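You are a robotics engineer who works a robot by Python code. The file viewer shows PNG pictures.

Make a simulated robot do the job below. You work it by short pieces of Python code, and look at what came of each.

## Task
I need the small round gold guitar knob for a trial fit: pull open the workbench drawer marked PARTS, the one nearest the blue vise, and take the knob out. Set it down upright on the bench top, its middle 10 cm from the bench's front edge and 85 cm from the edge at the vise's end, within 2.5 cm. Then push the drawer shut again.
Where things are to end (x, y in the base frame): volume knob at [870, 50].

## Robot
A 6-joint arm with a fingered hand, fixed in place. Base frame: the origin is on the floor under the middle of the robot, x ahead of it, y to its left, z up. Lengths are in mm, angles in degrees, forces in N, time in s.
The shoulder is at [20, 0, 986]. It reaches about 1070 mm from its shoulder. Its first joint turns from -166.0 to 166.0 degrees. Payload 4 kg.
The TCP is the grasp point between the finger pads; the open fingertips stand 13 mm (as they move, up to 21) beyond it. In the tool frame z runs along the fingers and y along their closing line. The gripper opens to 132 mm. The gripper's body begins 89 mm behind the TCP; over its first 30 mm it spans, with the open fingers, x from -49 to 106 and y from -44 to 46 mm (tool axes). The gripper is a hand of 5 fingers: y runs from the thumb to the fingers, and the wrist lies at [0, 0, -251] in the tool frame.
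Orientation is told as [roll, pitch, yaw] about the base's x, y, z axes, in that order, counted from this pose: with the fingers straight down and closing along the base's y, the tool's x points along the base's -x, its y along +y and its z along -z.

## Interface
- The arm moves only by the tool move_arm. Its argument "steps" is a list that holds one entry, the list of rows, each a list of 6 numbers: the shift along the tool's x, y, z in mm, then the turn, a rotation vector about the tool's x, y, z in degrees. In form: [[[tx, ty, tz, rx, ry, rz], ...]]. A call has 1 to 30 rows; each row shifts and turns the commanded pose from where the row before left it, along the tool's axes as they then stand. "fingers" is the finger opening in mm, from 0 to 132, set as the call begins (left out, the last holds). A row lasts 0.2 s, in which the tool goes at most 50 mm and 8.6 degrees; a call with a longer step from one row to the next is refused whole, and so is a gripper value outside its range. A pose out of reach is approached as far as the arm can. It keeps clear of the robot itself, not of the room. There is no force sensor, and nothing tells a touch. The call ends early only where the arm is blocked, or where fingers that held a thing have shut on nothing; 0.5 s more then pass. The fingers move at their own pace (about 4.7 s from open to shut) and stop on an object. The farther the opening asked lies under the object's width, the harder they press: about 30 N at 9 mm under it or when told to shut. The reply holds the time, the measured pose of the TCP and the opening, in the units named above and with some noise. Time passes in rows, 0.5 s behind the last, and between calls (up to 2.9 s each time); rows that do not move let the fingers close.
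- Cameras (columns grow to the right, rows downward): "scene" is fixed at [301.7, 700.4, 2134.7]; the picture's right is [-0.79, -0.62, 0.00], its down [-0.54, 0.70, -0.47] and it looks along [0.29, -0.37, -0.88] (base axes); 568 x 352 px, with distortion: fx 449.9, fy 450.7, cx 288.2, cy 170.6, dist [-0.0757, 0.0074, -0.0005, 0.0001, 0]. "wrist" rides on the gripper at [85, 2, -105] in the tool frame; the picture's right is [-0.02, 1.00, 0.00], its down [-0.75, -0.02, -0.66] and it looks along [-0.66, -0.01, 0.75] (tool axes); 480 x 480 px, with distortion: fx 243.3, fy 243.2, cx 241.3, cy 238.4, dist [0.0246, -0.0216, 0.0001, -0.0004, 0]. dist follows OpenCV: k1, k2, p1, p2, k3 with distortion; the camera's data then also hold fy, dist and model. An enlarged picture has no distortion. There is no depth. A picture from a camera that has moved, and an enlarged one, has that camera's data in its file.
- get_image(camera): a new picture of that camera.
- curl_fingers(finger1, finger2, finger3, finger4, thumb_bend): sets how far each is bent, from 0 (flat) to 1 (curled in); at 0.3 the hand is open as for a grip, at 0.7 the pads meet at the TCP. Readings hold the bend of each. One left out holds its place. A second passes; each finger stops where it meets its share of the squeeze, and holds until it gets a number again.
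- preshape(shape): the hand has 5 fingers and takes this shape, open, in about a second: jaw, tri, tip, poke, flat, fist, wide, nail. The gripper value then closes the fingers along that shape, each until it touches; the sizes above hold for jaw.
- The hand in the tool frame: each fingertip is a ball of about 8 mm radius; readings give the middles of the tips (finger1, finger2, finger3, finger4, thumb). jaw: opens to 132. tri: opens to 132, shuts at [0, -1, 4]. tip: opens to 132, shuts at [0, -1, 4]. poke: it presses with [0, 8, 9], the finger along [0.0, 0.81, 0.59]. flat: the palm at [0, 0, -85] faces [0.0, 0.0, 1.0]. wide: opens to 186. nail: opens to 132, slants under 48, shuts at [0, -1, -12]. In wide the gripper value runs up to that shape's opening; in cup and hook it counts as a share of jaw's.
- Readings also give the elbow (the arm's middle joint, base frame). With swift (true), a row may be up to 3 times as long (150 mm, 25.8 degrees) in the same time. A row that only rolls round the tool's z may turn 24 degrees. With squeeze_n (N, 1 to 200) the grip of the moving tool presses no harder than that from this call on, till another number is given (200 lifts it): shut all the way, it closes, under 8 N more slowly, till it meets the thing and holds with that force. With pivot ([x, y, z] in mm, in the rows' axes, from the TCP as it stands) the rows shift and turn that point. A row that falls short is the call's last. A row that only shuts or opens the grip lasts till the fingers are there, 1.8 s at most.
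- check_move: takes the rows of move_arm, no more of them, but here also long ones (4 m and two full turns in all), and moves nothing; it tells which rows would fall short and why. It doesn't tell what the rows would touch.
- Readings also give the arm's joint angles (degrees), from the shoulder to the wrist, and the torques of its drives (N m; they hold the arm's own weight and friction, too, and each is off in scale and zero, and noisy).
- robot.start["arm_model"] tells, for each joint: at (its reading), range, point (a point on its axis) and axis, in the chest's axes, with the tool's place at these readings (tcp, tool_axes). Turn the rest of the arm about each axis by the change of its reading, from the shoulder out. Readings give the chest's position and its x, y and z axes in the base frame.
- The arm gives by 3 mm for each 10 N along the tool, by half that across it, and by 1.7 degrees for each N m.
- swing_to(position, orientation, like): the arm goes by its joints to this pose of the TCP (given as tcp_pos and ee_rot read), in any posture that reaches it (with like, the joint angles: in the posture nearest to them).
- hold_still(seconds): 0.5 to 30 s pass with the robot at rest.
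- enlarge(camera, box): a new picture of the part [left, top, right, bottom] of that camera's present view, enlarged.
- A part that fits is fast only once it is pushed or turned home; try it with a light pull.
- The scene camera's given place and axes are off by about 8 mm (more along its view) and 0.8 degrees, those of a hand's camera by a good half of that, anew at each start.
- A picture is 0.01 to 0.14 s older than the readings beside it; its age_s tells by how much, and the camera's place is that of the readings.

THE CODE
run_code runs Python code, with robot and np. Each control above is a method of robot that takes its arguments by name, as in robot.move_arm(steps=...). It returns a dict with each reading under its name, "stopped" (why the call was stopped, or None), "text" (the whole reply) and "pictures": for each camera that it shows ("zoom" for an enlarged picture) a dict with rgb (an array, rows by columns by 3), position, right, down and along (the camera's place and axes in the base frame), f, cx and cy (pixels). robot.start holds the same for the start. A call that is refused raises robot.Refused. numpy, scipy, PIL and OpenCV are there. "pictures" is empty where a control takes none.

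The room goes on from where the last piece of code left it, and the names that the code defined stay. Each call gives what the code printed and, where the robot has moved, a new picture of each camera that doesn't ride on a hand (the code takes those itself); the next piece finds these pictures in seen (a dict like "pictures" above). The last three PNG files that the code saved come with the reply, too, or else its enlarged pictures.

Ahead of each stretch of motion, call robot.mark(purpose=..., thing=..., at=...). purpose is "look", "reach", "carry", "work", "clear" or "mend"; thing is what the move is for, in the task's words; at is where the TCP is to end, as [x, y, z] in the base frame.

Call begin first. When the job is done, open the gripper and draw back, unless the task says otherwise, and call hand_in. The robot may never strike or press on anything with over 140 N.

Request:
begin()

```text
The code runs in /workdir/runs/start0.
t: 0.0
tcp_pos: [466.2, -16.9, 1146.1]
ee_rot: [0.0, -0.1, 0.0]
grip_width: 132.1
shape: jaw
bend: [0.3, 0.3, 0.3, 0.3, 0.3]
fingertips: [[35.3, 74.2, 5.3], [11.7, 74.5, 4.5], [-11.4, 74.4, 5.1], [-34.3, 74.4, 5.0], [0.3, -76.6, 2.7]]
joint angles: [2.1, 6.2, 0.0, 95.9, 0.0, 77.9, -92.1]
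joint torques: [0.11, -15.9, -0.29, -10.87, -0.06, -0.04, 0.16]
elbow: [109.7, -3.5, 1432.8]
chest position: [0.0, 0.2, 986.1]
chest axes: [[1.0, 0.0, 0.0], [0.0, 1.0, 0.0], [0.0, 0.0, 1.0]]
at 0 s; pictures: scene
```

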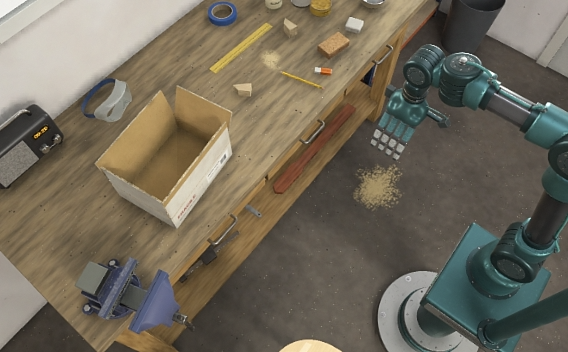

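```python
from PIL import Image
import json
s=robot.start
print({k:v for k,v in s.items() if k not in('pictures','text')})
print({k:v for k,v in s['pictures']['scene'].items() if k!='rgb'})
def save(p,name,sc=1):
    im=Image.fromarray(np.asarray(p['rgb']).astype('uint8'))
    if sc!=1: im=im.resize((int(im.width*sc),int(im.height*sc)),Image.LANCZOS)
    im.save(name)
save(s['pictures']['scene'],'scene.png',2.5)
w0=robot.get_image(camera='wrist')['pictures']['wrist']
print({k:v for k,v in w0.items() if k!='rgb'})
save(w0,'w0.png',2)
z0=robot.enlarge(camera='scene',box=[160,170,300,310])['pictures']['zoom']
print({k:v for k,v in z0.items() if k!='rgb'}, z0['rgb'].shape)
save(z0,'z0.png')
```

```text
{'stopped': None, 't': 0.0, 'tcp_pos': [466.2, -16.9, 1146.1], 'ee_rot': [0.0, -0.1, 0.0], 'grip_width': 132.1, 'shape': 'jaw', 'bend': [0.3, 0.3, 0.3, 0.3, 0.3], 'fingertips': [[35.3, 74.2, 5.3], [11.7, 74.5, 4.5], [-11.4, 74.4, 5.1], [-34.3, 74.4, 5.0], [0.3, -76.6, 2.7]], 'joint angles': [2.1, 6.2, 0.0, 95.9, 0.0, 77.9, -92.1], 'joint torques': [0.11, -15.9, -0.29, -10.87, -0.06, -0.04, 0.16], 'elbow': [109.7, -3.5, 1432.8], 'chest position': [0.0, 0.2, 986.1], 'chest axes': [[1.0, 0.0, 0.0], [0.0, 1.0, 0.0], [0.0, 0.0, 1.0]], 'arm_model': {'at': [2.1, 6.16, 0.0, 95.95, 0.0, 77.89, -92.1], 'range': [[-164.0, 164.0], [-84.0, 118.0], [0.0, 0.0], [2.0, 147.0], [-84.0, 84.0], [-115.0, 115.0], [-172.0, 172.0]], 'point': [[20.0, 0.0, -176.1], [20.0, 0.0, 0.0], [34.6, -0.5, 135.6], [108.9, -3.3, 447.8], [384.3, -13.3, 429.9], [466.4, -16.4, 412.3], [466.4, -16.4, 342.3]], 'axis': [[0.0, 0.0, -1.0], [0.0366, 0.9993, 0.0], [0.0, 0.0, 0.0], [0.0366, 0.9993, 0.0], [-0.2096, 0.0077, -0.9778], [0.0366, 0.9993, 0.0], [0.0001, 0.0, -1.0]], 'slides': [False, False, False, False, False, False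, False], 'tcp': [466.4, -16.4, 160.9], 'tool_axes': [[-1.0, 0.0, -0.0001], [0.0, 1.0, 0.0], [0.0001, 0.0, -1.0]]}}
{'position': array([ 301.7,  700.4, 2134.7]), 'right': array([-0.7884, -0.6152,  0.    ]), 'down': array([-0.5442,  0.6973, -0.4665]), 'along': array([ 0.287 , -0.3677, -0.8845]), 'f': 449.9, 'cx': 288.2, 'cy': 170.6, 'fy': 450.7, 'dist': array([-0.0757,  0.0074, -0.0005,  0.0001,  0.    ]), 'model': 'radial', 'age_s': 0.039}
{'position': array([ 382.3,  -15.3, 1251.3]), 'right': array([2.190e-02, 9.998e-01, 9.000e-04]), 'down': array([ 0.7536, -0.0171,  0.6571]), 'along': array([ 0.657 , -0.0137, -0.7539]), 'f': 243.3, 'cx': 241.3, 'cy': 238.4, 'fy': 243.2, 'dist': array([ 0.0246, -0.0216,  0.0001, -0.0004,  0.    ]), 'model': 'radial', 'age_s': 0.033}
{'position': array([ 301.7,  700.4, 2134.7]), 'right': array([-0.7884, -0.6152,  0.    ]), 'down': array([-0.5442,  0.6973, -0.4665]), 'along': array([ 0.287 , -0.3677, -0.8845]), 'f': 1114.4, 'cx': 430.3, 'cy': 1.4, 'age_s': 0.039} (351, 568, 3)
at 0 s; pictures: scene.png, w0.png, z0.png
```

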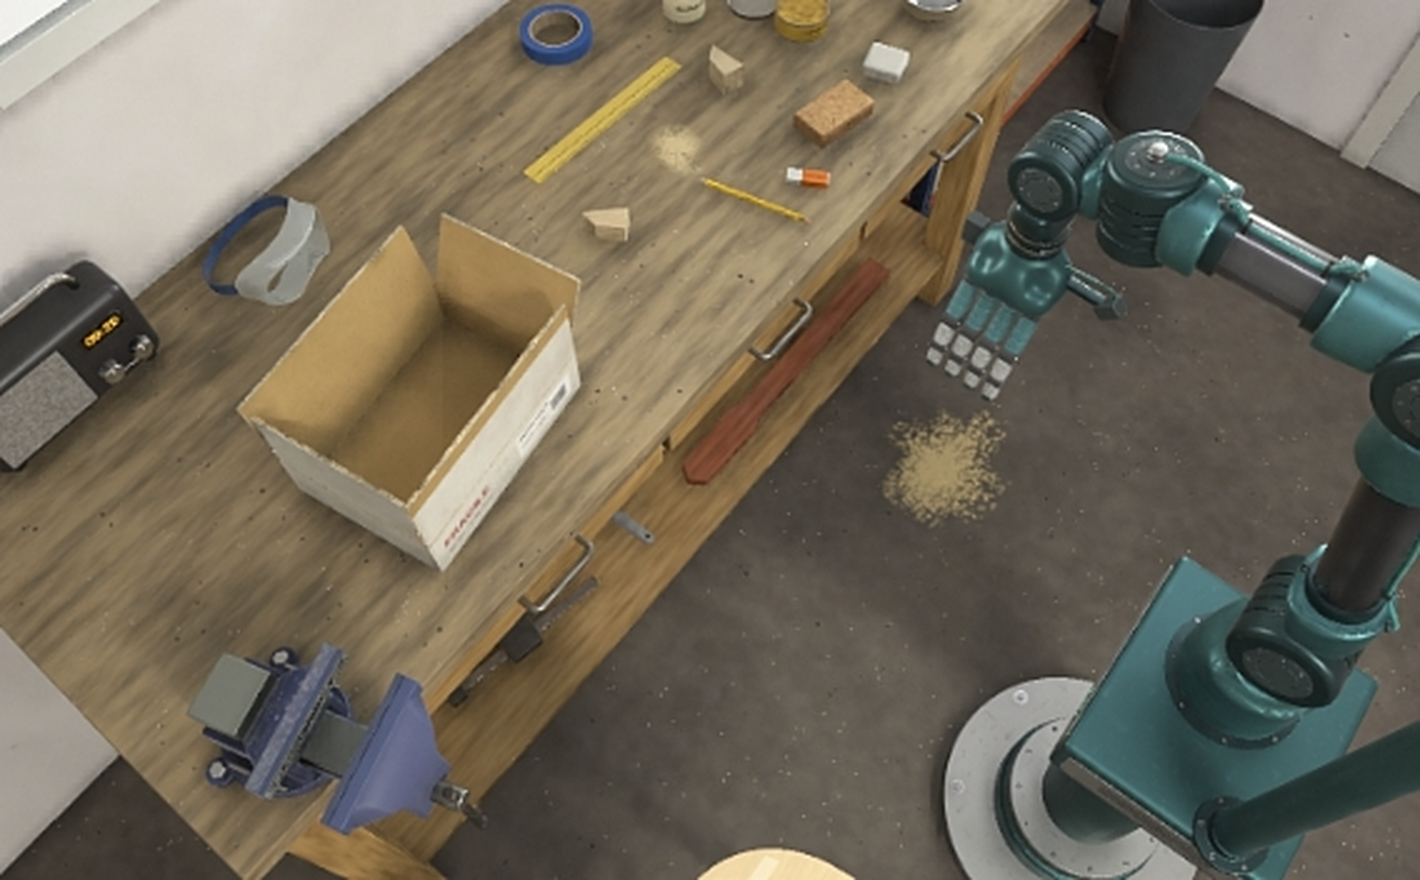

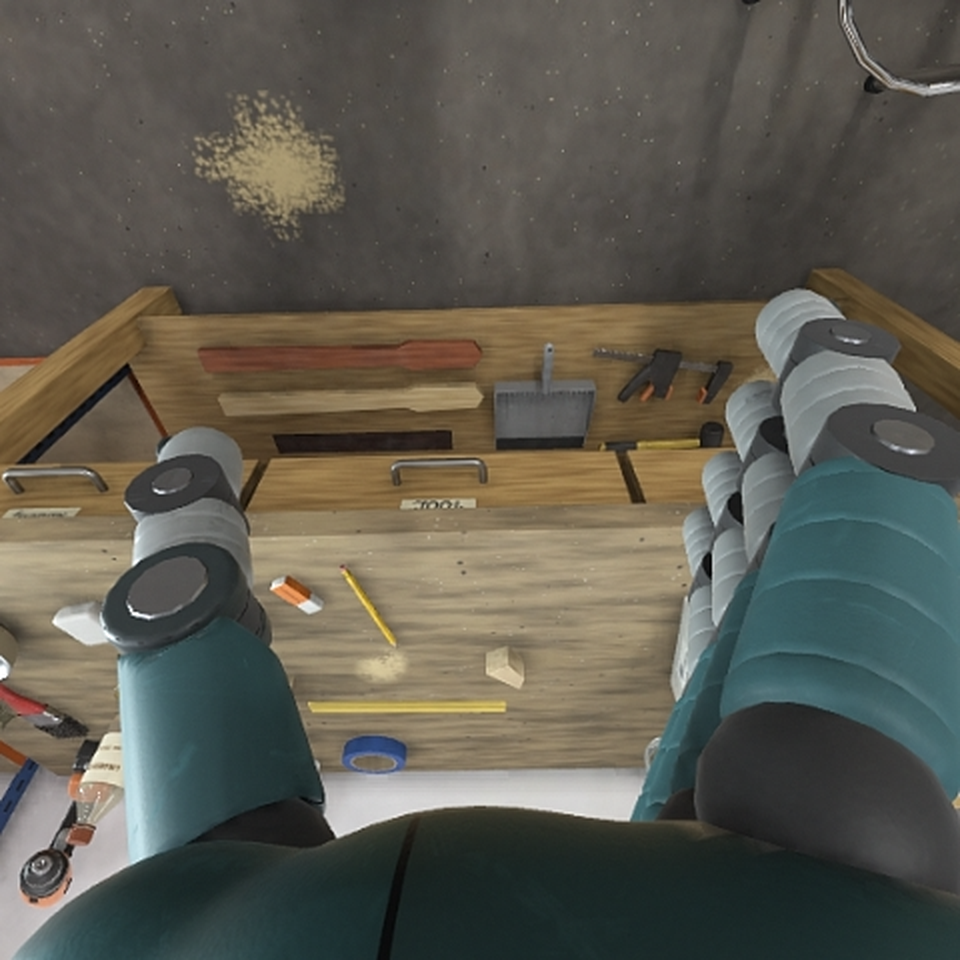

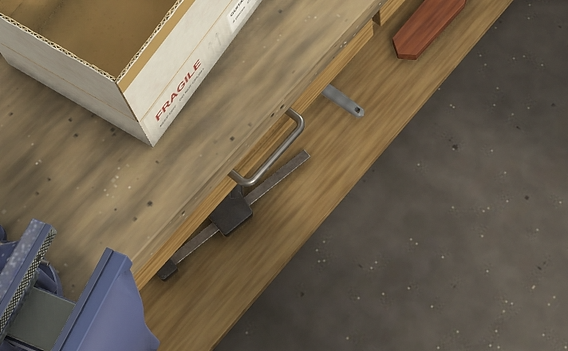

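```python
import cv2
from scipy.spatial.transform import Rotation as Rot
def ray(p,u,v):
    K=np.array([[p['f'],0,p['cx']],[0,p.get('fy',p['f']),p['cy']],[0,0,1.]])
    d=np.array(p.get('dist',np.zeros(5)),float)
    x,y=cv2.undistortPoints(np.array([[[u,v]]],float),K,d)[0,0]
    r=np.array(p['right'])*x+np.array(p['down'])*y+np.array(p['along'])
    return np.array(p['position'],float),r/np.linalg.norm(r)
def onplane(p,u,v,val,ax=2):
    o,r=ray(p,u,v); return o+r*(val-o[ax])/r[ax]
def tri(*obs):
    A=np.zeros((3,3));b=np.zeros(3);rs=[]
    for p,u,v in obs:
        o,r=ray(p,u,v);M=np.eye(3)-np.outer(r,r);A+=M;b+=M@o;rs.append((M,o))
    X=np.linalg.solve(A,b)
    return X.round(1),[round(float(np.linalg.norm(M@(X-o))),1) for M,o in rs]
def proj(p,X):
    K=np.array([[p['f'],0,p['cx']],[0,p.get('fy',p['f']),p['cy']],[0,0,1.]])
    d=np.array(p.get('dist',np.zeros(5)),float)
    R=np.array([p['right'],p['down'],p['along']],float)
    Xc=(np.atleast_2d(X)-np.array(p['position']))@R.T
    return cv2.projectPoints(Xc,np.zeros(3),np.zeros(3),K,d)[0][:,0]
def zoom(cam,box,name=None,sc=2):
    z=robot.enlarge(camera=cam,box=box)['pictures']['zoom']
    if name: save(z,name,sc)
    return z
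np.set_printoptions(suppress=True,precision=2)
sc0=s['pictures']['scene']
za=zoom('scene',[180,200,275,259],'za.png')
zb=zoom('scene',[265,102,360,161],'zb.png')
zc=zoom('wrist',[180,200,260,280],'zc.png')
print('pencil tip',tri((sc0,703/2.5,179/2.5),(w0,395/2,645/2)))
print('pencil end',tri((sc0,808/2.5,219/2.5),(w0,342/2,566/2)))
print('ruler',tri((sc0,533/2.5,177/2.5),(w0,506/2,707/2)))
print('ruler',tri((sc0,675/2.5,62/2.5),(w0,309/2,707/2)))
for z in (840,860,880,900,920):
    print(z,onplane(sc0,255/2.5,880/2.5,z),onplane(sc0,1060/2.5,0,z),onplane(w0,240,266,z))
```

```text
pencil tip (array([ 975. , -131.4,  896.1]), [17.8, 17.8])
pencil end (array([ 818.9, -171.6,  886.9]), [17.7, 17.7])
ruler (array([1171.1,   16.8,  894.3]), [15.4, 15.4])
ruler (array([1145.6, -285. ,  901. ]), [20.1, 20.1])
840 [778.87 919.25 840.  ] [ 769.   -815.48  840.  ] [831.75 -28.   840.  ]
860 [771.5  915.87 860.  ] [ 761.79 -792.06  860.  ] [809.9  -27.38 860.  ]
880 [764.13 912.49 880.  ] [ 754.57 -768.64  880.  ] [788.04 -26.76 880.  ]
900 [756.75 909.11 900.  ] [ 747.35 -745.23  900.  ] [766.19 -26.15 900.  ]
920 [749.38 905.73 920.  ] [ 740.13 -721.81  920.  ] [744.33 -25.53 920.  ]
at 0 s; pictures: za.png, zb.png, zc.png
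```

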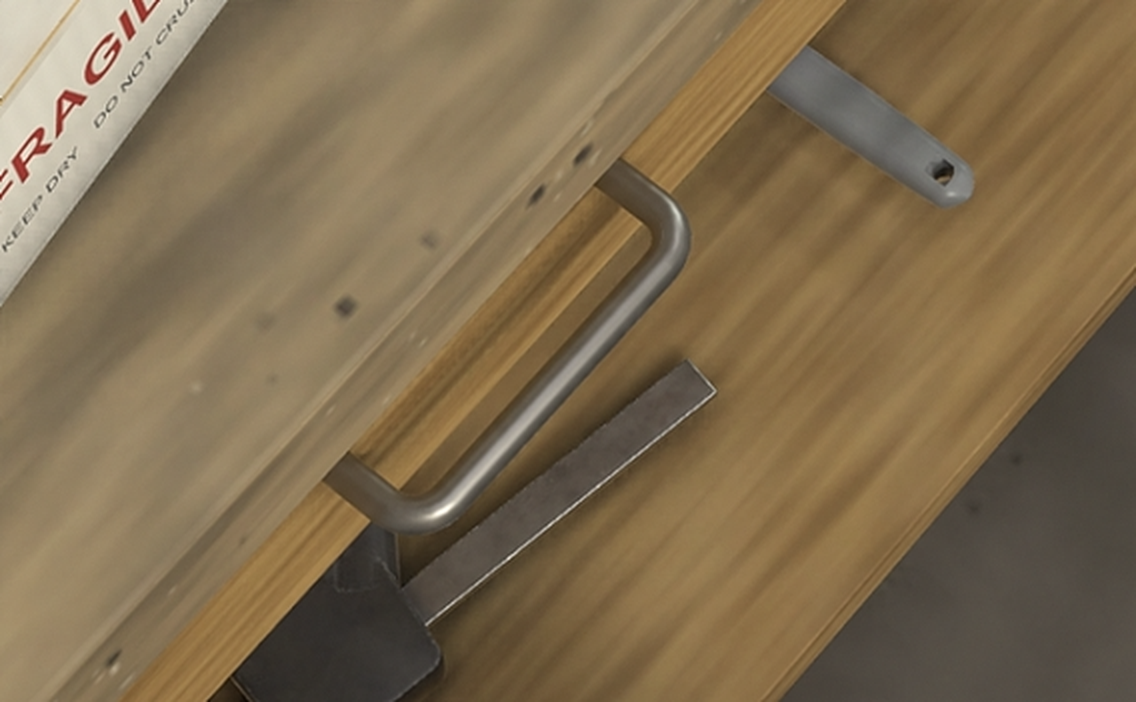

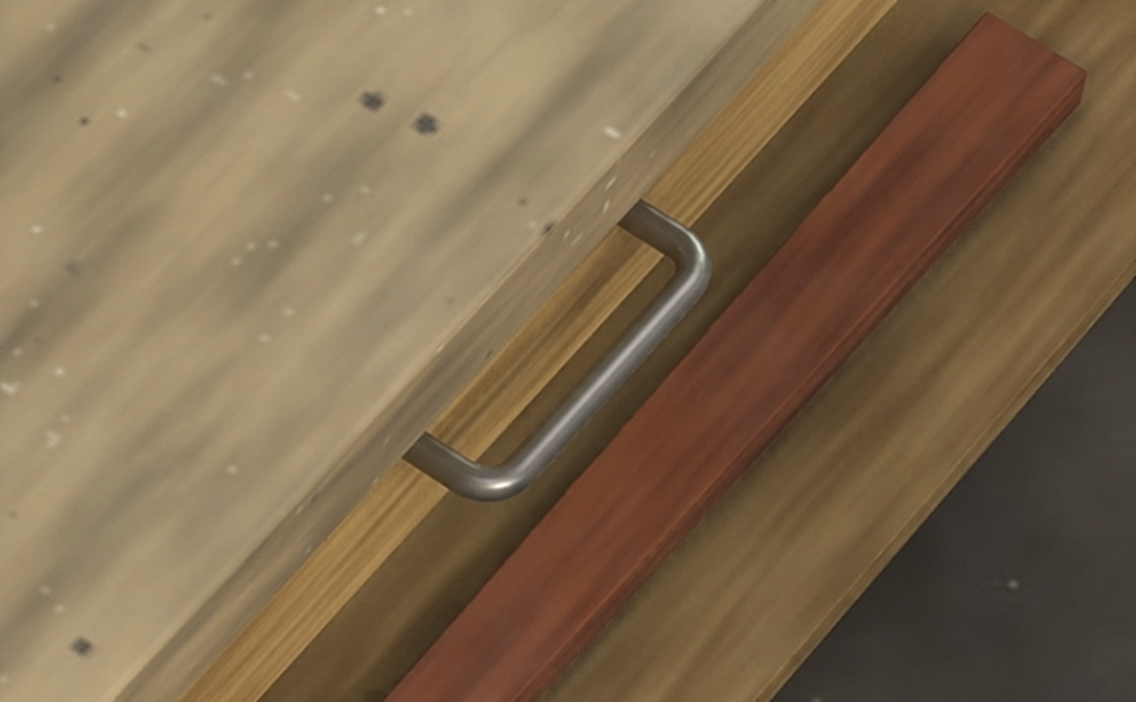

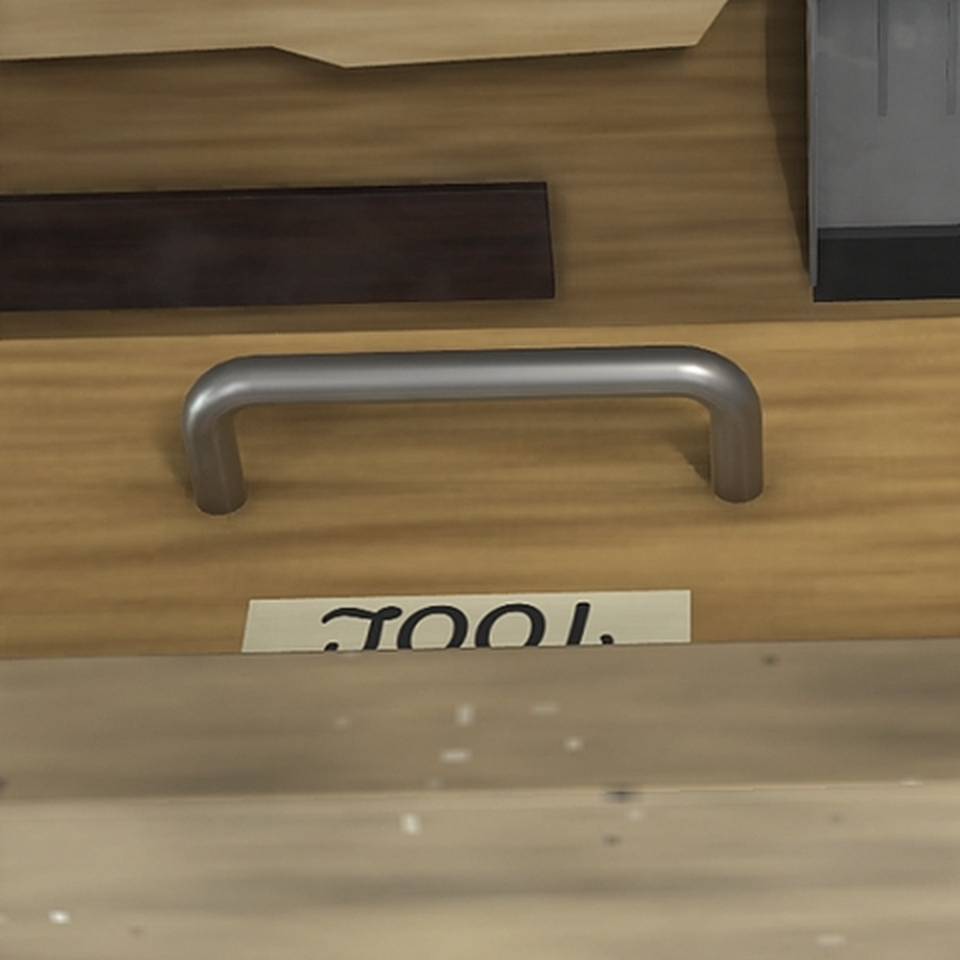

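```python
zd=zoom('scene',[200,20,360,119],'zd.png')
ze=zoom('wrist',[125,255,275,405],'ze.png')
zf=zoom('scene',[355,105,450,164],'zf.png')
```

```text
at 0 s; pictures: zd.png, ze.png, zf.png
```

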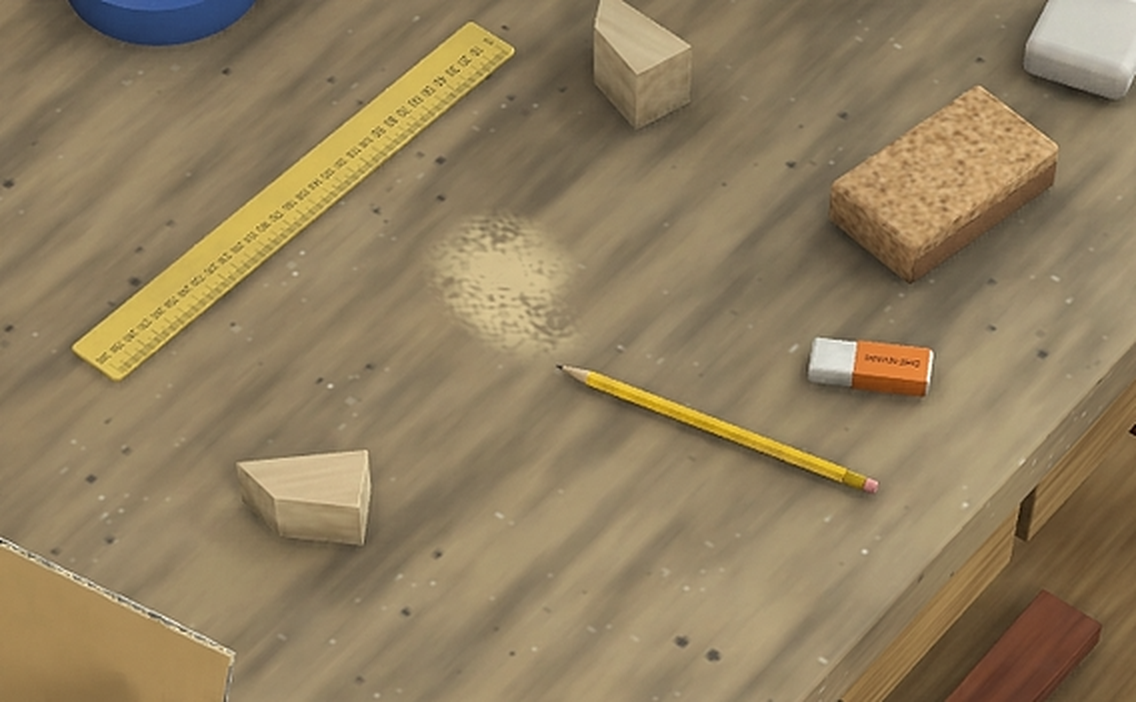

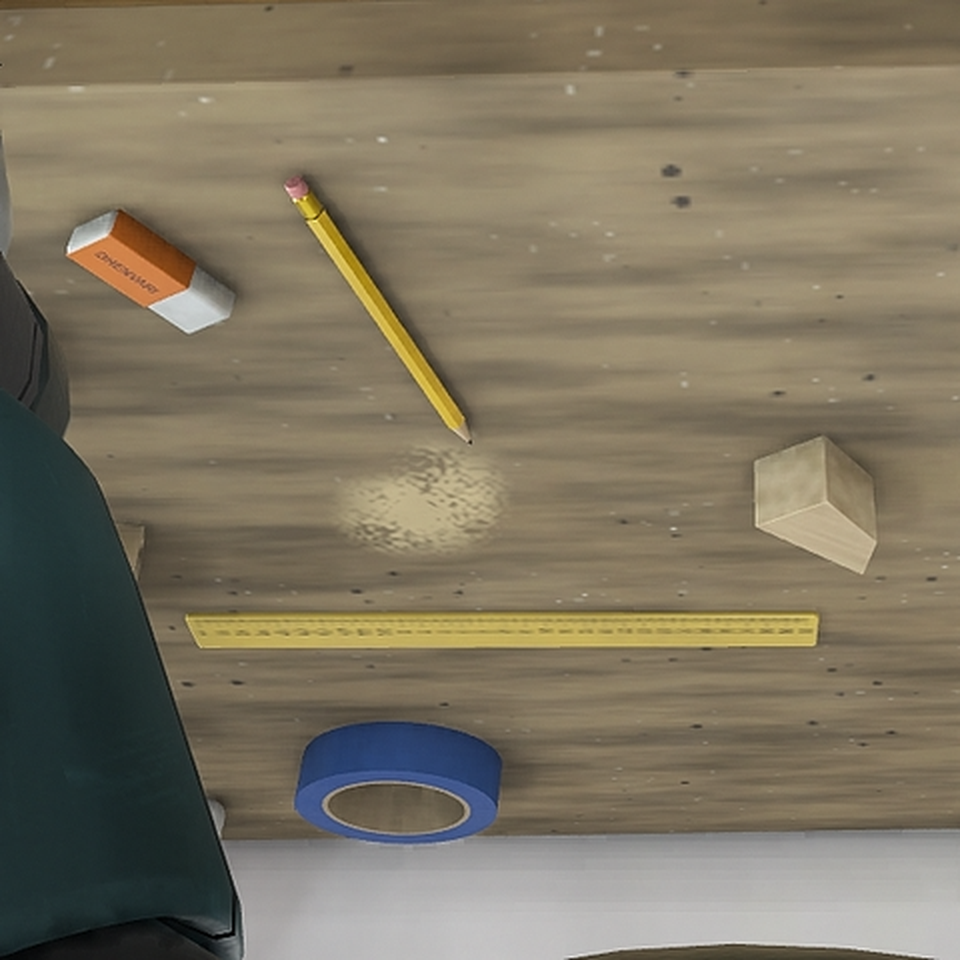

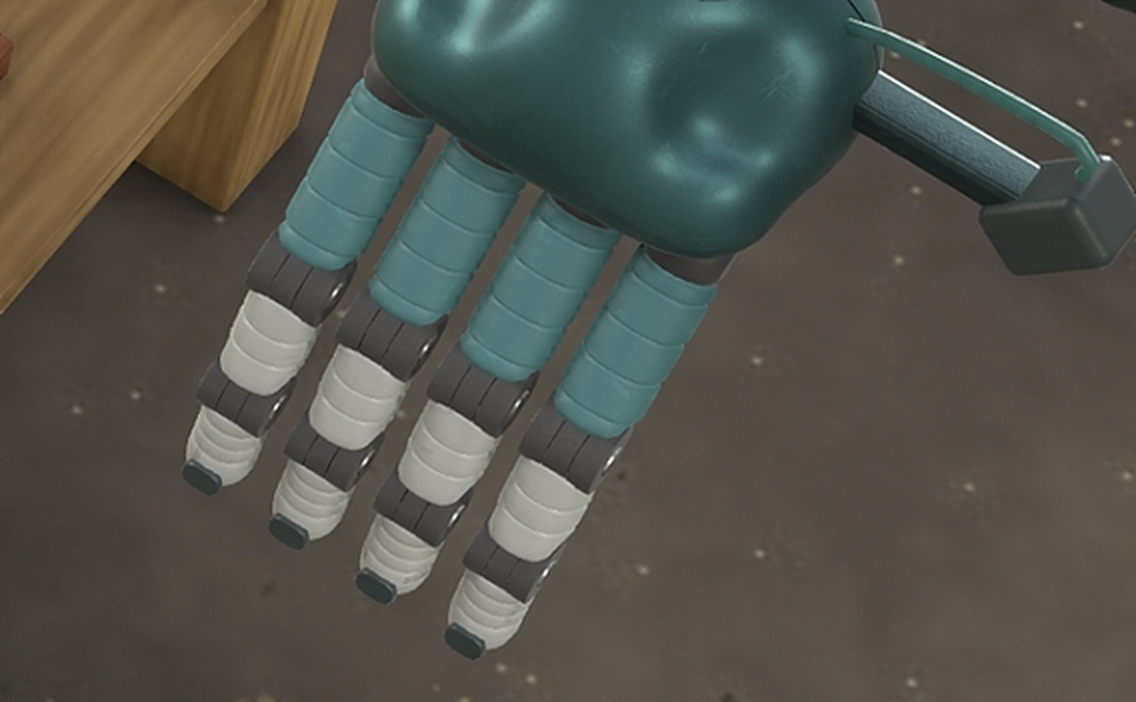

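```python
zg=zoom('scene',[40,252,200,351],'zg.png')
zh=zoom('scene',[370,215,568,351],'zh.png')
zi=zoom('scene',[330,0,490,99],'zi.png')
```

```text
at 0 s; pictures: zg.png, zh.png, zi.png
```

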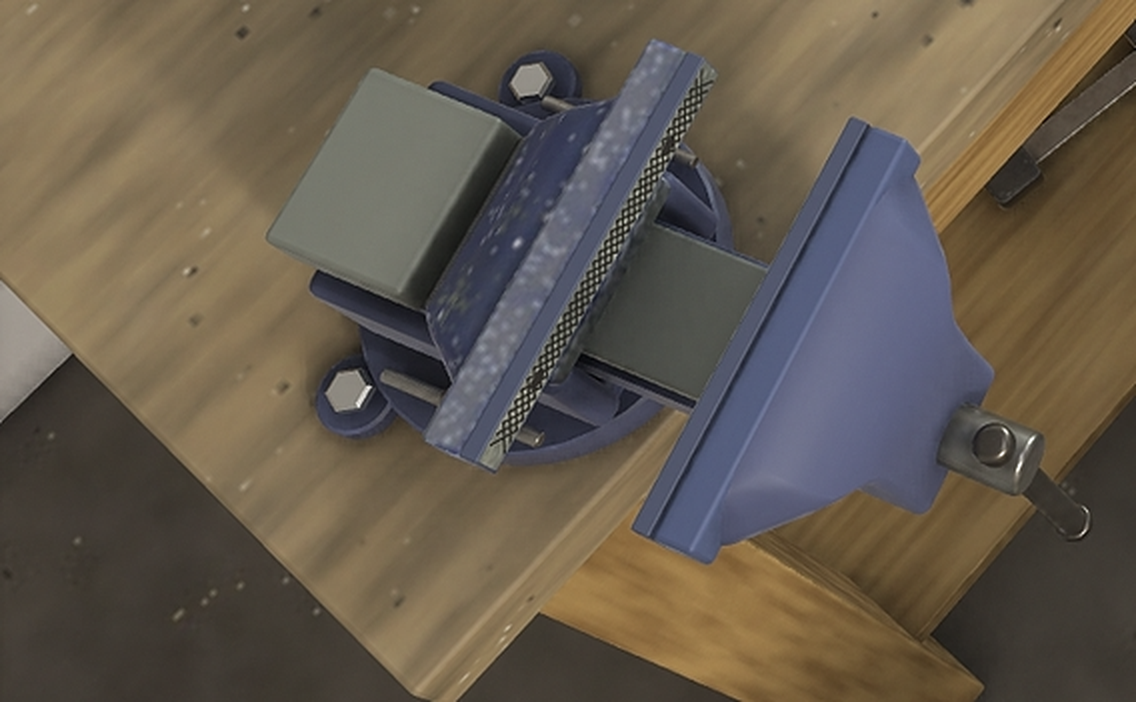

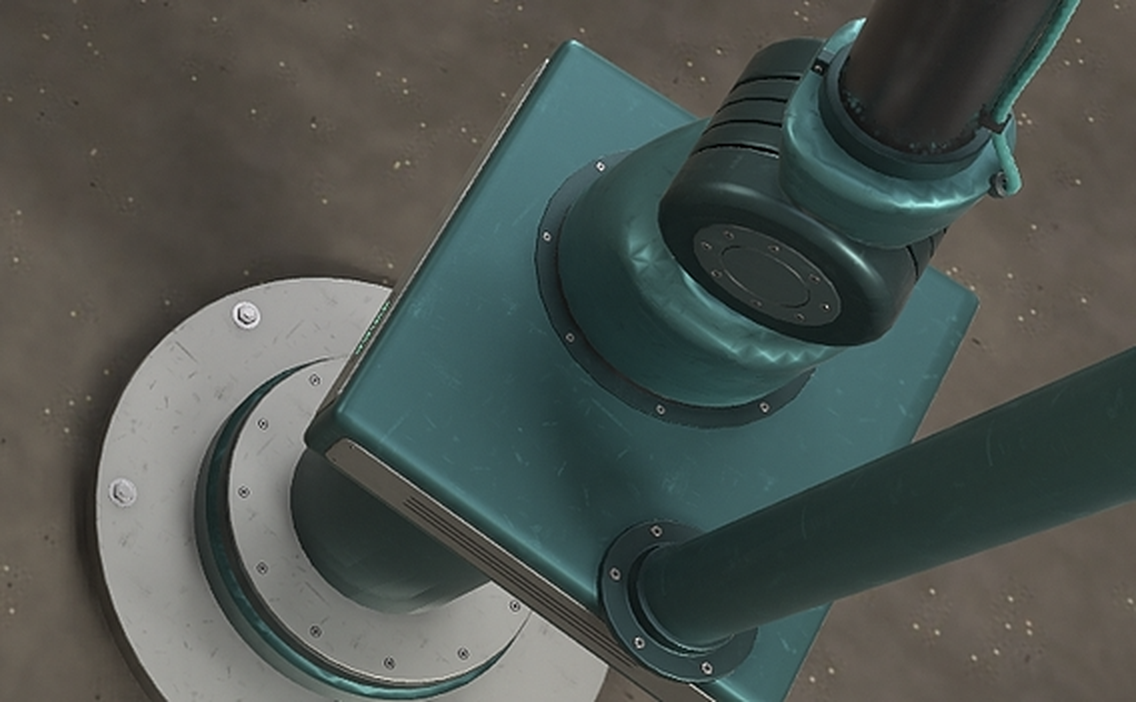

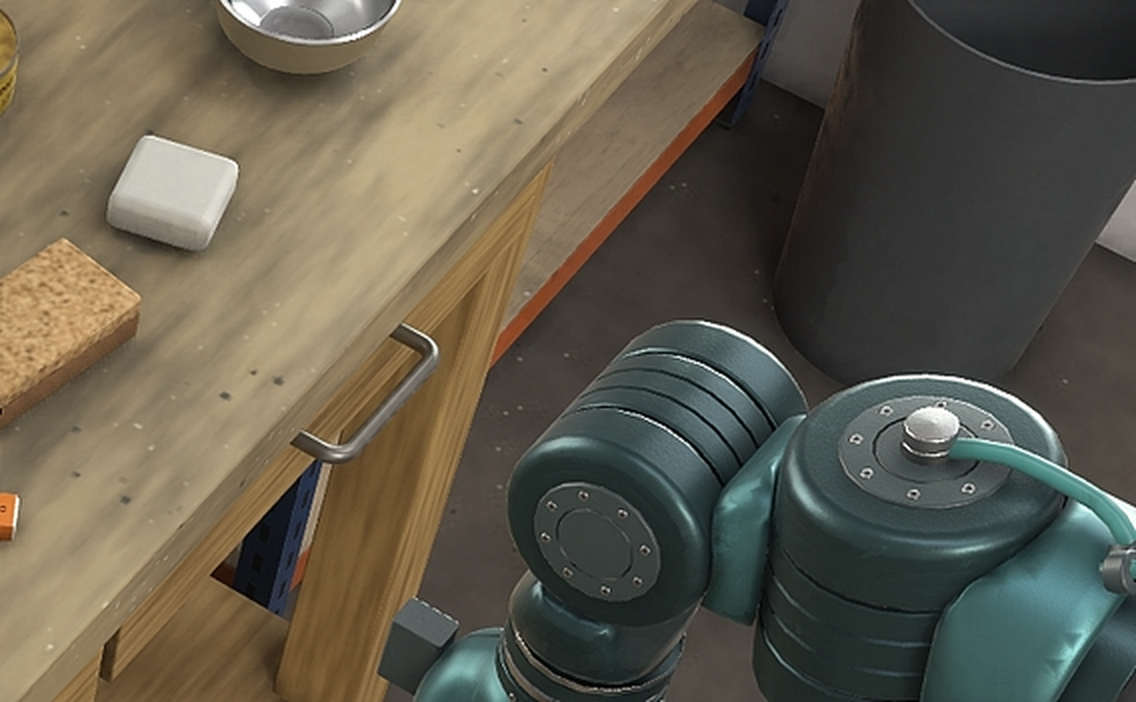

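```python
from scipy.optimize import least_squares
R0=np.diag([-1.,1,-1])
def toolR(rpy): return Rot.from_euler('xyz',rpy,degrees=True).as_matrix()@R0
def rpy_of(R): return Rot.from_matrix(R@R0.T).as_euler('xyz',degrees=True)
def corr(p,c):
    # correction c in camera axes: 3 shift, 3 rotvec(deg)
    q=dict(p);C=np.array([p['right'],p['down'],p['along']],float).T
    q['position']=np.array(p['position'])+C@c[:3]
    C2=C@Rot.from_rotvec(np.radians(c[3:])).as_matrix()
    q['right'],q['down'],q['along']=C2.T
    return q
def h(u,v,sc=2): return ((u+.5)/sc-.5,(v+.5)/sc-.5)
pairs=[((557,367),(471,443),3.5),((872,486),(296,187),3.5),((516,49),(186,615),1.5),((472,21),(199,647),1.5),((117,381),(819,613),1.5),((71,348),(817,645),1.5),
((681,641),(682,202),0),((713,655),(671,171),0),((438,553),(779,393),0),((405,611),(870,377),0),
((237,464),(863,573),None),((368,450),(756,527),None),((361,505),(828,502),None),((276,499),(877,541),None)]
T0=np.array(s['tcp_pos']);Rt0=toolR(s['ee_rot'])
tips=[T0+Rt0@np.array(t) for t in ([35,74.3,5],[11.7,74.3,5],[-11.7,74.3,5],[-35,74.3,5])]
tp=[(484,615),(395,561),(307,507),(220,453)]
b1=[(315,380),(263,424),(244,492),(262,568),(316,632),(390,663),(463,653),(515,606)]
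b2=[(600,166),(547,237),(570,338),(661,410),(765,408)]
def dline(p,uv,X):
    o,r=ray(p,*uv);d=X-o;return d-r*(d@r)
def res0(x,verbose=False):
    cs,cw,H=x[:6],x[6:12],x[12]
    r=[]
    r+=list(cs[:3]/[6,6,10])+list(cs[3:]/0.7)+list(cw[:3]/3.5)+list(cw[3:]/0.45)
    A=corr(zd,cs);B=corr(ze,cw)
    for a,b,dz in pairs:
        if dz is None:
            o1,r1=ray(A,*h(*a));o2,r2=ray(B,*h(*b));n=np.cross(r1,r2);r.append((o1-o2)@n/np.linalg.norm(n)/1.0)
        else:
            X=onplane(A,*h(*a),H+dz);r+=list(dline(B,h(*b),X)/1.0)
    for uv in((0,87),(960,65)): r.append((onplane(B,*h(*uv),H)[0]-770)/2)
    G=corr(zg,cs)
    r+=list((onplane(G,*h(415,695),H)[:2]-[770,900])/2.5)
    r.append((onplane(G,*h(0,278),H)[1]-900)/2.5)
    F=corr(zf,cs)
    for t,uv in zip(tips,tp): r+=list(dline(F,h(*uv),t)/2)
    Hh=corr(zh,cs)
    for i,uv in enumerate(b1):
        a=np.radians(x[15]+30*i);r+=list(dline(Hh,h(*uv),np.array([x[19]+x[14]*np.cos(a),x[14]*np.sin(a),x[13]]))/1.5)
    for i,uv in enumerate(b2):
        a=np.radians(x[18]+45*i);r+=list(dline(Hh,h(*uv),np.array([20+x[17]*np.cos(a),x[17]*np.sin(a),x[16]]))/1.5)
    return np.array(r)
x0=np.r_[np.zeros(12),900,80,150,-15,810,90,-22,0]
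sol=least_squares(res0,x0,diff_step=None,x_scale=1.0,jac='3-point')
print(sol.x,sol.cost);print(sol.fun.round(1))
cs,cw,H=sol.x[:6],sol.x[6:12],sol.x[12]
print(np.sqrt(np.diag(np.linalg.inv(sol.jac.T@sol.jac))))
```

```text
[  2.77   6.46 -15.73   1.23   0.43  -0.33  -0.97  -1.47   4.55   0.11
  -0.05   0.42 892.81 140.29 125.63 -30.01 806.21  83.29 -27.81   0.08] 10.443446807345644
[ 0.5  1.1 -1.6  1.8  0.6 -0.5 -0.3 -0.4  1.3  0.3 -0.1  0.9 -0.1  1.2
 -0.6 -0.5  0.3 -0.7  0.3 -0.   0.7 -0.2  0.2 -0.5  0.4  0.   0.8 -0.
 -0.6 -0.1 -0.3 -0.  -0.4 -0.3 -0.1 -0.4  0.  -0.8  0.   0.1 -0.3  0.2
 -0.5 -0.3  0.8 -0.3 -0.9 -0.9 -0.1  0.2  0.2 -0.7  0.2 -0.2 -0.6  0.1
 -0.2 -0.4  0.1 -0.1 -0.3  0.  -0.1  0.1  0.2 -0.1 -0.1 -0.3  0.1  0.
  0.1 -0.  -0.3 -0.   0.   0.2 -0.1  0.   0.   0.2 -0.1 -0.2  0.2 -0.
  0.2 -0.2  0.  -0.2  0.   0.   0.2  0.  -0.   0.   0.  -0.  -0.   0.1
 -0.   0.1 -0.2  0.1]
[3.67 4.17 2.62 0.19 0.16 0.14 2.51 2.07 2.58 0.17 0.19 0.14 3.61 9.53
 0.75 0.31 3.96 0.77 0.58 2.68]
at 0 s; pictures: none, as the robot has not moved
```

```python
S=lambda p:corr(p,cs)
W=lambda p:corr(p,cw)
# middle handle: bar mid
print('mid bar',tri((S(zb),*h(603,375)),(W(zc),*h(472,375))))
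print('corner',tri((S(zb),*h(692,262)),(W(zc),*h(217,392))),tri((S(zb),*h(497,482)),(W(zc),*h(724,384))))
zb_=tri((S(zb),*h(603,375)),(W(zc),*h(472,375)))[0][2]
for uv in((220,497),(738,484)): print('foot',onplane(W(zc),*h(*uv),zb_))
xf=onplane(W(zc),*h(220,497),zb_)[0]
print('drawer bottom edge',onplane(W(zc),*h(480,328),xf,0),'slab lower',onplane(W(zc),*h(480,648),770,0),'slab top',onplane(W(zc),*h(480,796),770,0))
print('label',onplane(W(zc),*h(480,595),xf,0))
for uv in((560,373),(672,235),(420,512),(610,175),(340,468),(548,362),(574,383)): print('H1',uv,onplane(S(za),*h(*uv),zb_))
print('gap',onplane(W(w0),622/2,452/2,xf,0),onplane(W(w0),265/2,459/2,xf,0))
P=S(sc0)
f=lambda u,v,z:onplane(P,*h(u,v,2.5),z)
print('box bottom',f(442,570,H),f(580,386,H),f(300,490,H))
for z in(1050,1080,1100,1120,1150):print(z,'box top',f(407,508,z),f(567,307,z),f(250,420,z),f(579,280,z))
print('vise',[f(*uv,1030) for uv in((400,676),(420,685),(345,833))],f(450,795,950))
print('stool',[f(775,850,z) for z in(450,600,700)])
print('target px',proj(P,[870,50,H])*2.5)
print('wedge',f(612,235,H))
zj=zoom('wrist',[340,0,480,140],'zj.png')
zk=zoom('scene',[80,70,300,240],'zk.png')
```

```text
mid bar (array([766.1, -79.6, 778.5]), [0.8, 0.8])
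corner (array([ 771.1, -133.4,  775.1]), [0.2, 0.2]) (array([767.6, -27.2, 781.2]), [0.4, 0.4])
foot [ 797.26 -136.    778.5 ]
foot [797.16 -24.89 778.5 ]
drawer bottom edge [797.26 -83.59 722.29] slab lower [770.   -73.22 854.21] slab top [770.   -70.92 891.85]
label [797.26 -78.18 810.94]
H1 (560, 373) [767.11 404.56 778.5 ]
H1 (672, 235) [769.99 354.87 778.5 ]
H1 (420, 512) [770.05 457.8  778.5 ]
H1 (610, 175) [795.52 351.99 778.5 ]
H1 (340, 468) [795.6  461.97 778.5 ]
H1 (548, 362) [771.84 404.2  778.5 ]
H1 (574, 383) [762.15 404.37 778.5 ]
gap [797.26 163.86 726.72] [ 797.26 -324.14  722.47]
box bottom [852.61 514.31 892.81] [892.91 219.84 892.81] [1067.18  549.65  892.81]
1050 box top [ 862.29  511.46 1050.  ] [ 902.16  209.03 1050.  ] [1081.18  546.43 1050.  ] [ 917.28  170.67 1050.  ]
1080 box top [ 846.66  516.87 1080.  ] [ 885.44  222.72 1080.  ] [1059.56  550.88 1080.  ] [ 900.14  185.41 1080.  ]
1100 box top [ 836.24  520.47 1100.  ] [ 874.29  231.85 1100.  ] [1045.14  553.85 1100.  ] [ 888.72  195.24 1100.  ]
1120 box top [ 825.82  524.08 1120.  ] [ 863.14  240.98 1120.  ] [1030.72  556.82 1120.  ] [ 877.3   205.06 1120.  ]
1150 box top [ 810.19  529.49 1150.  ] [ 846.42  254.67 1150.  ] [1009.1   561.27 1150.  ] [ 860.16  219.8  1150.  ]
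vise [array([ 743.28,  645.14, 1030.  ]), array([ 720.65,  638.95, 1030.  ]), array([ 674.15,  787.95, 1030.  ])] [643.99 697.63 950.  ]
stool [array([369.75, 457.7 , 450.  ]), array([362.83, 479.93, 600.  ]), array([358.21, 494.75, 700.  ])]
target px [[675.34 309.81]]
wedge [1022.72    5.98  892.81]
at 0 s; pictures: zj.png, zk.png
```

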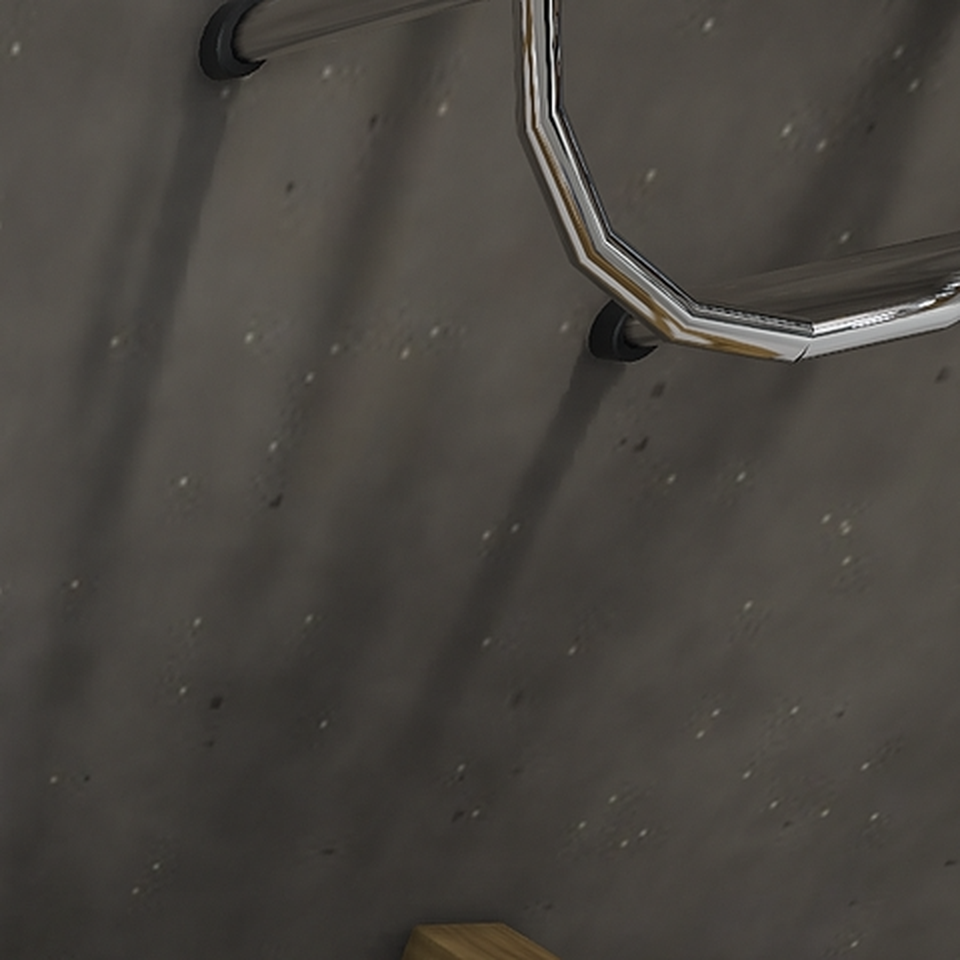

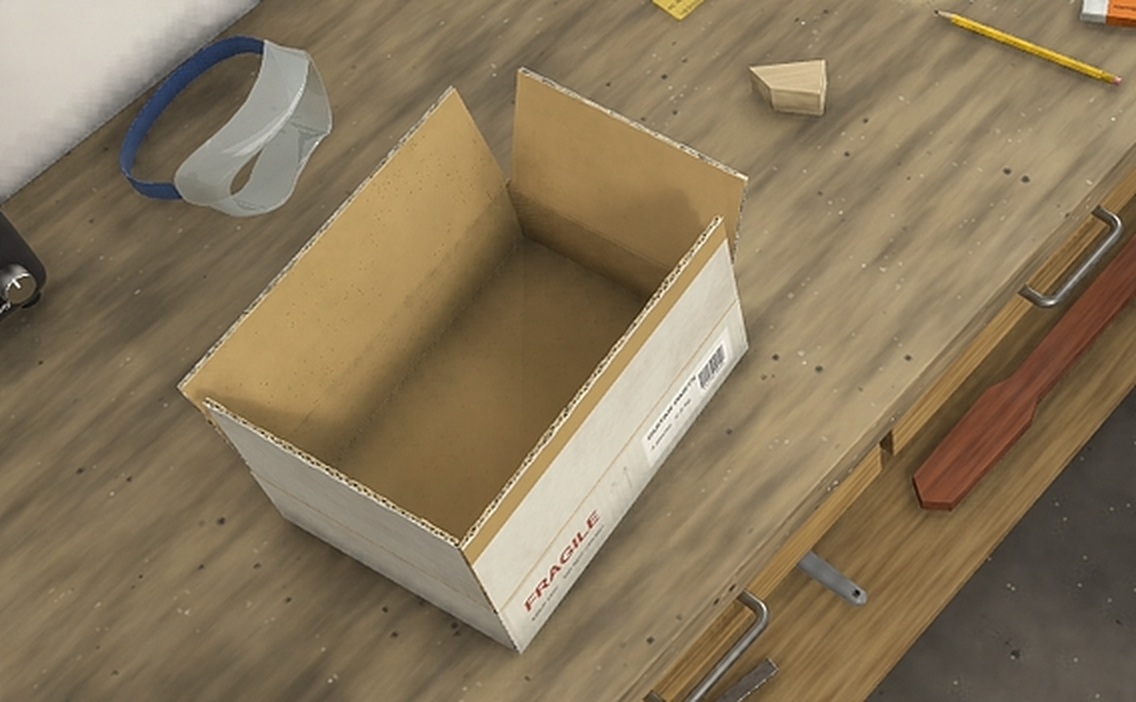

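```python
print('stool feet',onplane(W(zj),*h(232,38),10),onplane(W(zj),*h(622,330),10))
zl=zoom('scene',[265,300,360,352],'zl.png')
am=s['arm_model']
def fk(q):
    R=np.eye(3);t=np.zeros(3);pts=[]
    for i in range(7):
        ax=np.array(am['axis'][i],float);p=np.array(am['point'][i],float)
        pts.append(R@p+t+[0,0,986])
        if np.linalg.norm(ax)<.5: continue
        Ri=Rot.from_rotvec(ax/np.linalg.norm(ax)*np.radians(q[i]-am['at'][i])).as_matrix()
        t=R@(p-Ri@p)+t;R=R@Ri
    return R@np.array(am['tcp'])+t+[0,0,986],R@np.array(am['tool_axes']).T,np.array(pts)
idx=[0,1,3,4,5,6]
def ik(P,R,q0):
    q0=np.array(q0,float)
    lo=np.array(am['range'])[idx,0];hi=np.array(am['range'])[idx,1]
    def f(x):
        q=np.zeros(7);q[idx]=x;p,r,_=fk(q)
        return np.r_[p-P,Rot.from_matrix(r@R.T).as_rotvec()*300]
    so=least_squares(f,np.clip(q0[idx],lo+.01,hi-.01),bounds=(lo,hi));q=np.zeros(7);q[idx]=so.x
    return q,np.linalg.norm(so.fun)
def Rh(a):
    a=np.radians(a);return np.array([[0,1,0],[np.sin(a),0,np.cos(a)],[np.cos(a),0,-np.sin(a)]]).T
for a in(0,15,25,35):
    q=np.array(s['joint angles']);q[6]=0
    for x in(770,670,570,470,400):
        q,e=ik(np.array([x,406,778.]),Rh(a),q);print(a,x,q,round(e,1),fk(q)[2][[3,4,5]].round().tolist())
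```

```text
stool feet [308.96 478.45  10.  ] [446.74 767.15  10.  ]
0 770 [-45.95  79.51   0.    71.7   65.03 -37.54  52.6 ] 0.0 [[336.0, 327.0, 1029.0], [452.0, 447.0, 809.0], [519.0, 406.0, 778.0]]
0 670 [-53.88  77.23   0.    88.42  79.75 -34.82  72.42] 0.0 [[287.0, 365.0, 1047.0], [350.0, 452.0, 792.0], [419.0, 406.0, 778.0]]
0 570 [-63.01  73.82   0.   102.21  84.   -25.98  83.77] 21.0 [[223.0, 399.0, 1074.0], [250.0, 452.0, 804.0], [325.0, 415.0, 795.0]]
0 470 [-74.54  71.14   0.   113.55  84.   -14.2   92.99] 38.5 [[138.0, 427.0, 1095.0], [143.0, 445.0, 819.0], [223.0, 422.0, 811.0]]
0 400 [-84.13  71.33   0.   119.81  84.    -5.22 100.51] 37.7 [[65.0, 441.0, 1093.0], [64.0, 428.0, 817.0], [147.0, 418.0, 809.0]]
15 770 [-44.3   70.18   0.    78.48  49.29 -27.11  42.08] 0.0 [[336.0, 308.0, 1102.0], [462.0, 432.0, 890.0], [527.0, 406.0, 843.0]]
15 670 [-52.23  66.66   0.    95.09  60.55 -28.74  58.89] 0.0 [[286.0, 343.0, 1129.0], [361.0, 441.0, 882.0], [427.0, 406.0, 843.0]]
15 570 [-61.82  65.41   0.   108.41  70.2  -25.18  75.56] 0.0 [[223.0, 379.0, 1139.0], [256.0, 441.0, 871.0], [327.0, 406.0, 843.0]]
15 470 [-73.25  65.31   0.   118.95  75.6  -17.27  89.83] 0.0 [[144.0, 412.0, 1139.0], [150.0, 431.0, 864.0], [227.0, 406.0, 843.0]]
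15 400 [-82.31  65.39   0.   124.31  76.3   -9.84  97.49] 0.0 [[78.0, 426.0, 1139.0], [77.0, 420.0, 863.0], [157.0, 406.0, 843.0]]
25 770 [-42.55  65.7    0.    78.96  39.98 -17.47  35.33] 0.0 [[338.0, 291.0, 1136.0], [478.0, 421.0, 937.0], [542.0, 406.0, 884.0]]
25 670 [-50.04  60.95   0.    96.15  48.45 -21.81  49.51] 0.0 [[288.0, 320.0, 1171.0], [380.0, 430.0, 936.0], [442.0, 406.0, 884.0]]
25 570 [-59.38  58.61   0.   109.68  56.95 -21.48  64.9 ] 0.0 [[228.0, 352.0, 1188.0], [277.0, 434.0, 929.0], [342.0, 406.0, 884.0]]
25 470 [-70.64  57.85   0.   120.34  63.2  -16.67  79.85] 0.0 [[155.0, 384.0, 1194.0], [171.0, 430.0, 922.0], [242.0, 406.0, 884.0]]
25 400 [-79.59  57.75   0.   125.9   65.23 -10.97  88.91] 0.0 [[93.0, 399.0, 1195.0], [97.0, 422.0, 919.0], [172.0, 406.0, 884.0]]
35 770 [-40.53  62.85   0.    76.63  32.35  -5.77  29.76] 0.0 [[342.0, 275.0, 1158.0], [500.0, 410.0, 976.0], [564.0, 406.0, 922.0]]
35 670 [-47.38  56.77   0.    94.82  38.11 -12.41  41.51] 0.0 [[293.0, 296.0, 1201.0], [405.0, 418.0, 980.0], [464.0, 406.0, 922.0]]
35 570 [-56.1   53.14   0.   108.94  44.73 -14.96  54.83] 0.0 [[236.0, 322.0, 1226.0], [305.0, 424.0, 979.0], [364.0, 406.0, 922.0]]
35 470 [-66.88  51.32   0.   120.03  50.75 -13.39  69.17] 0.0 [[169.0, 350.0, 1239.0], [201.0, 424.0, 975.0], [264.0, 406.0, 922.0]]
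35 400 [-75.6   50.77   0.   125.96  53.63  -9.82  78.93] 0.0 [[114.0, 366.0, 1242.0], [128.0, 420.0, 972.0], [194.0, 406.0, 922.0]]
at 0 s; pictures: zl.png
```

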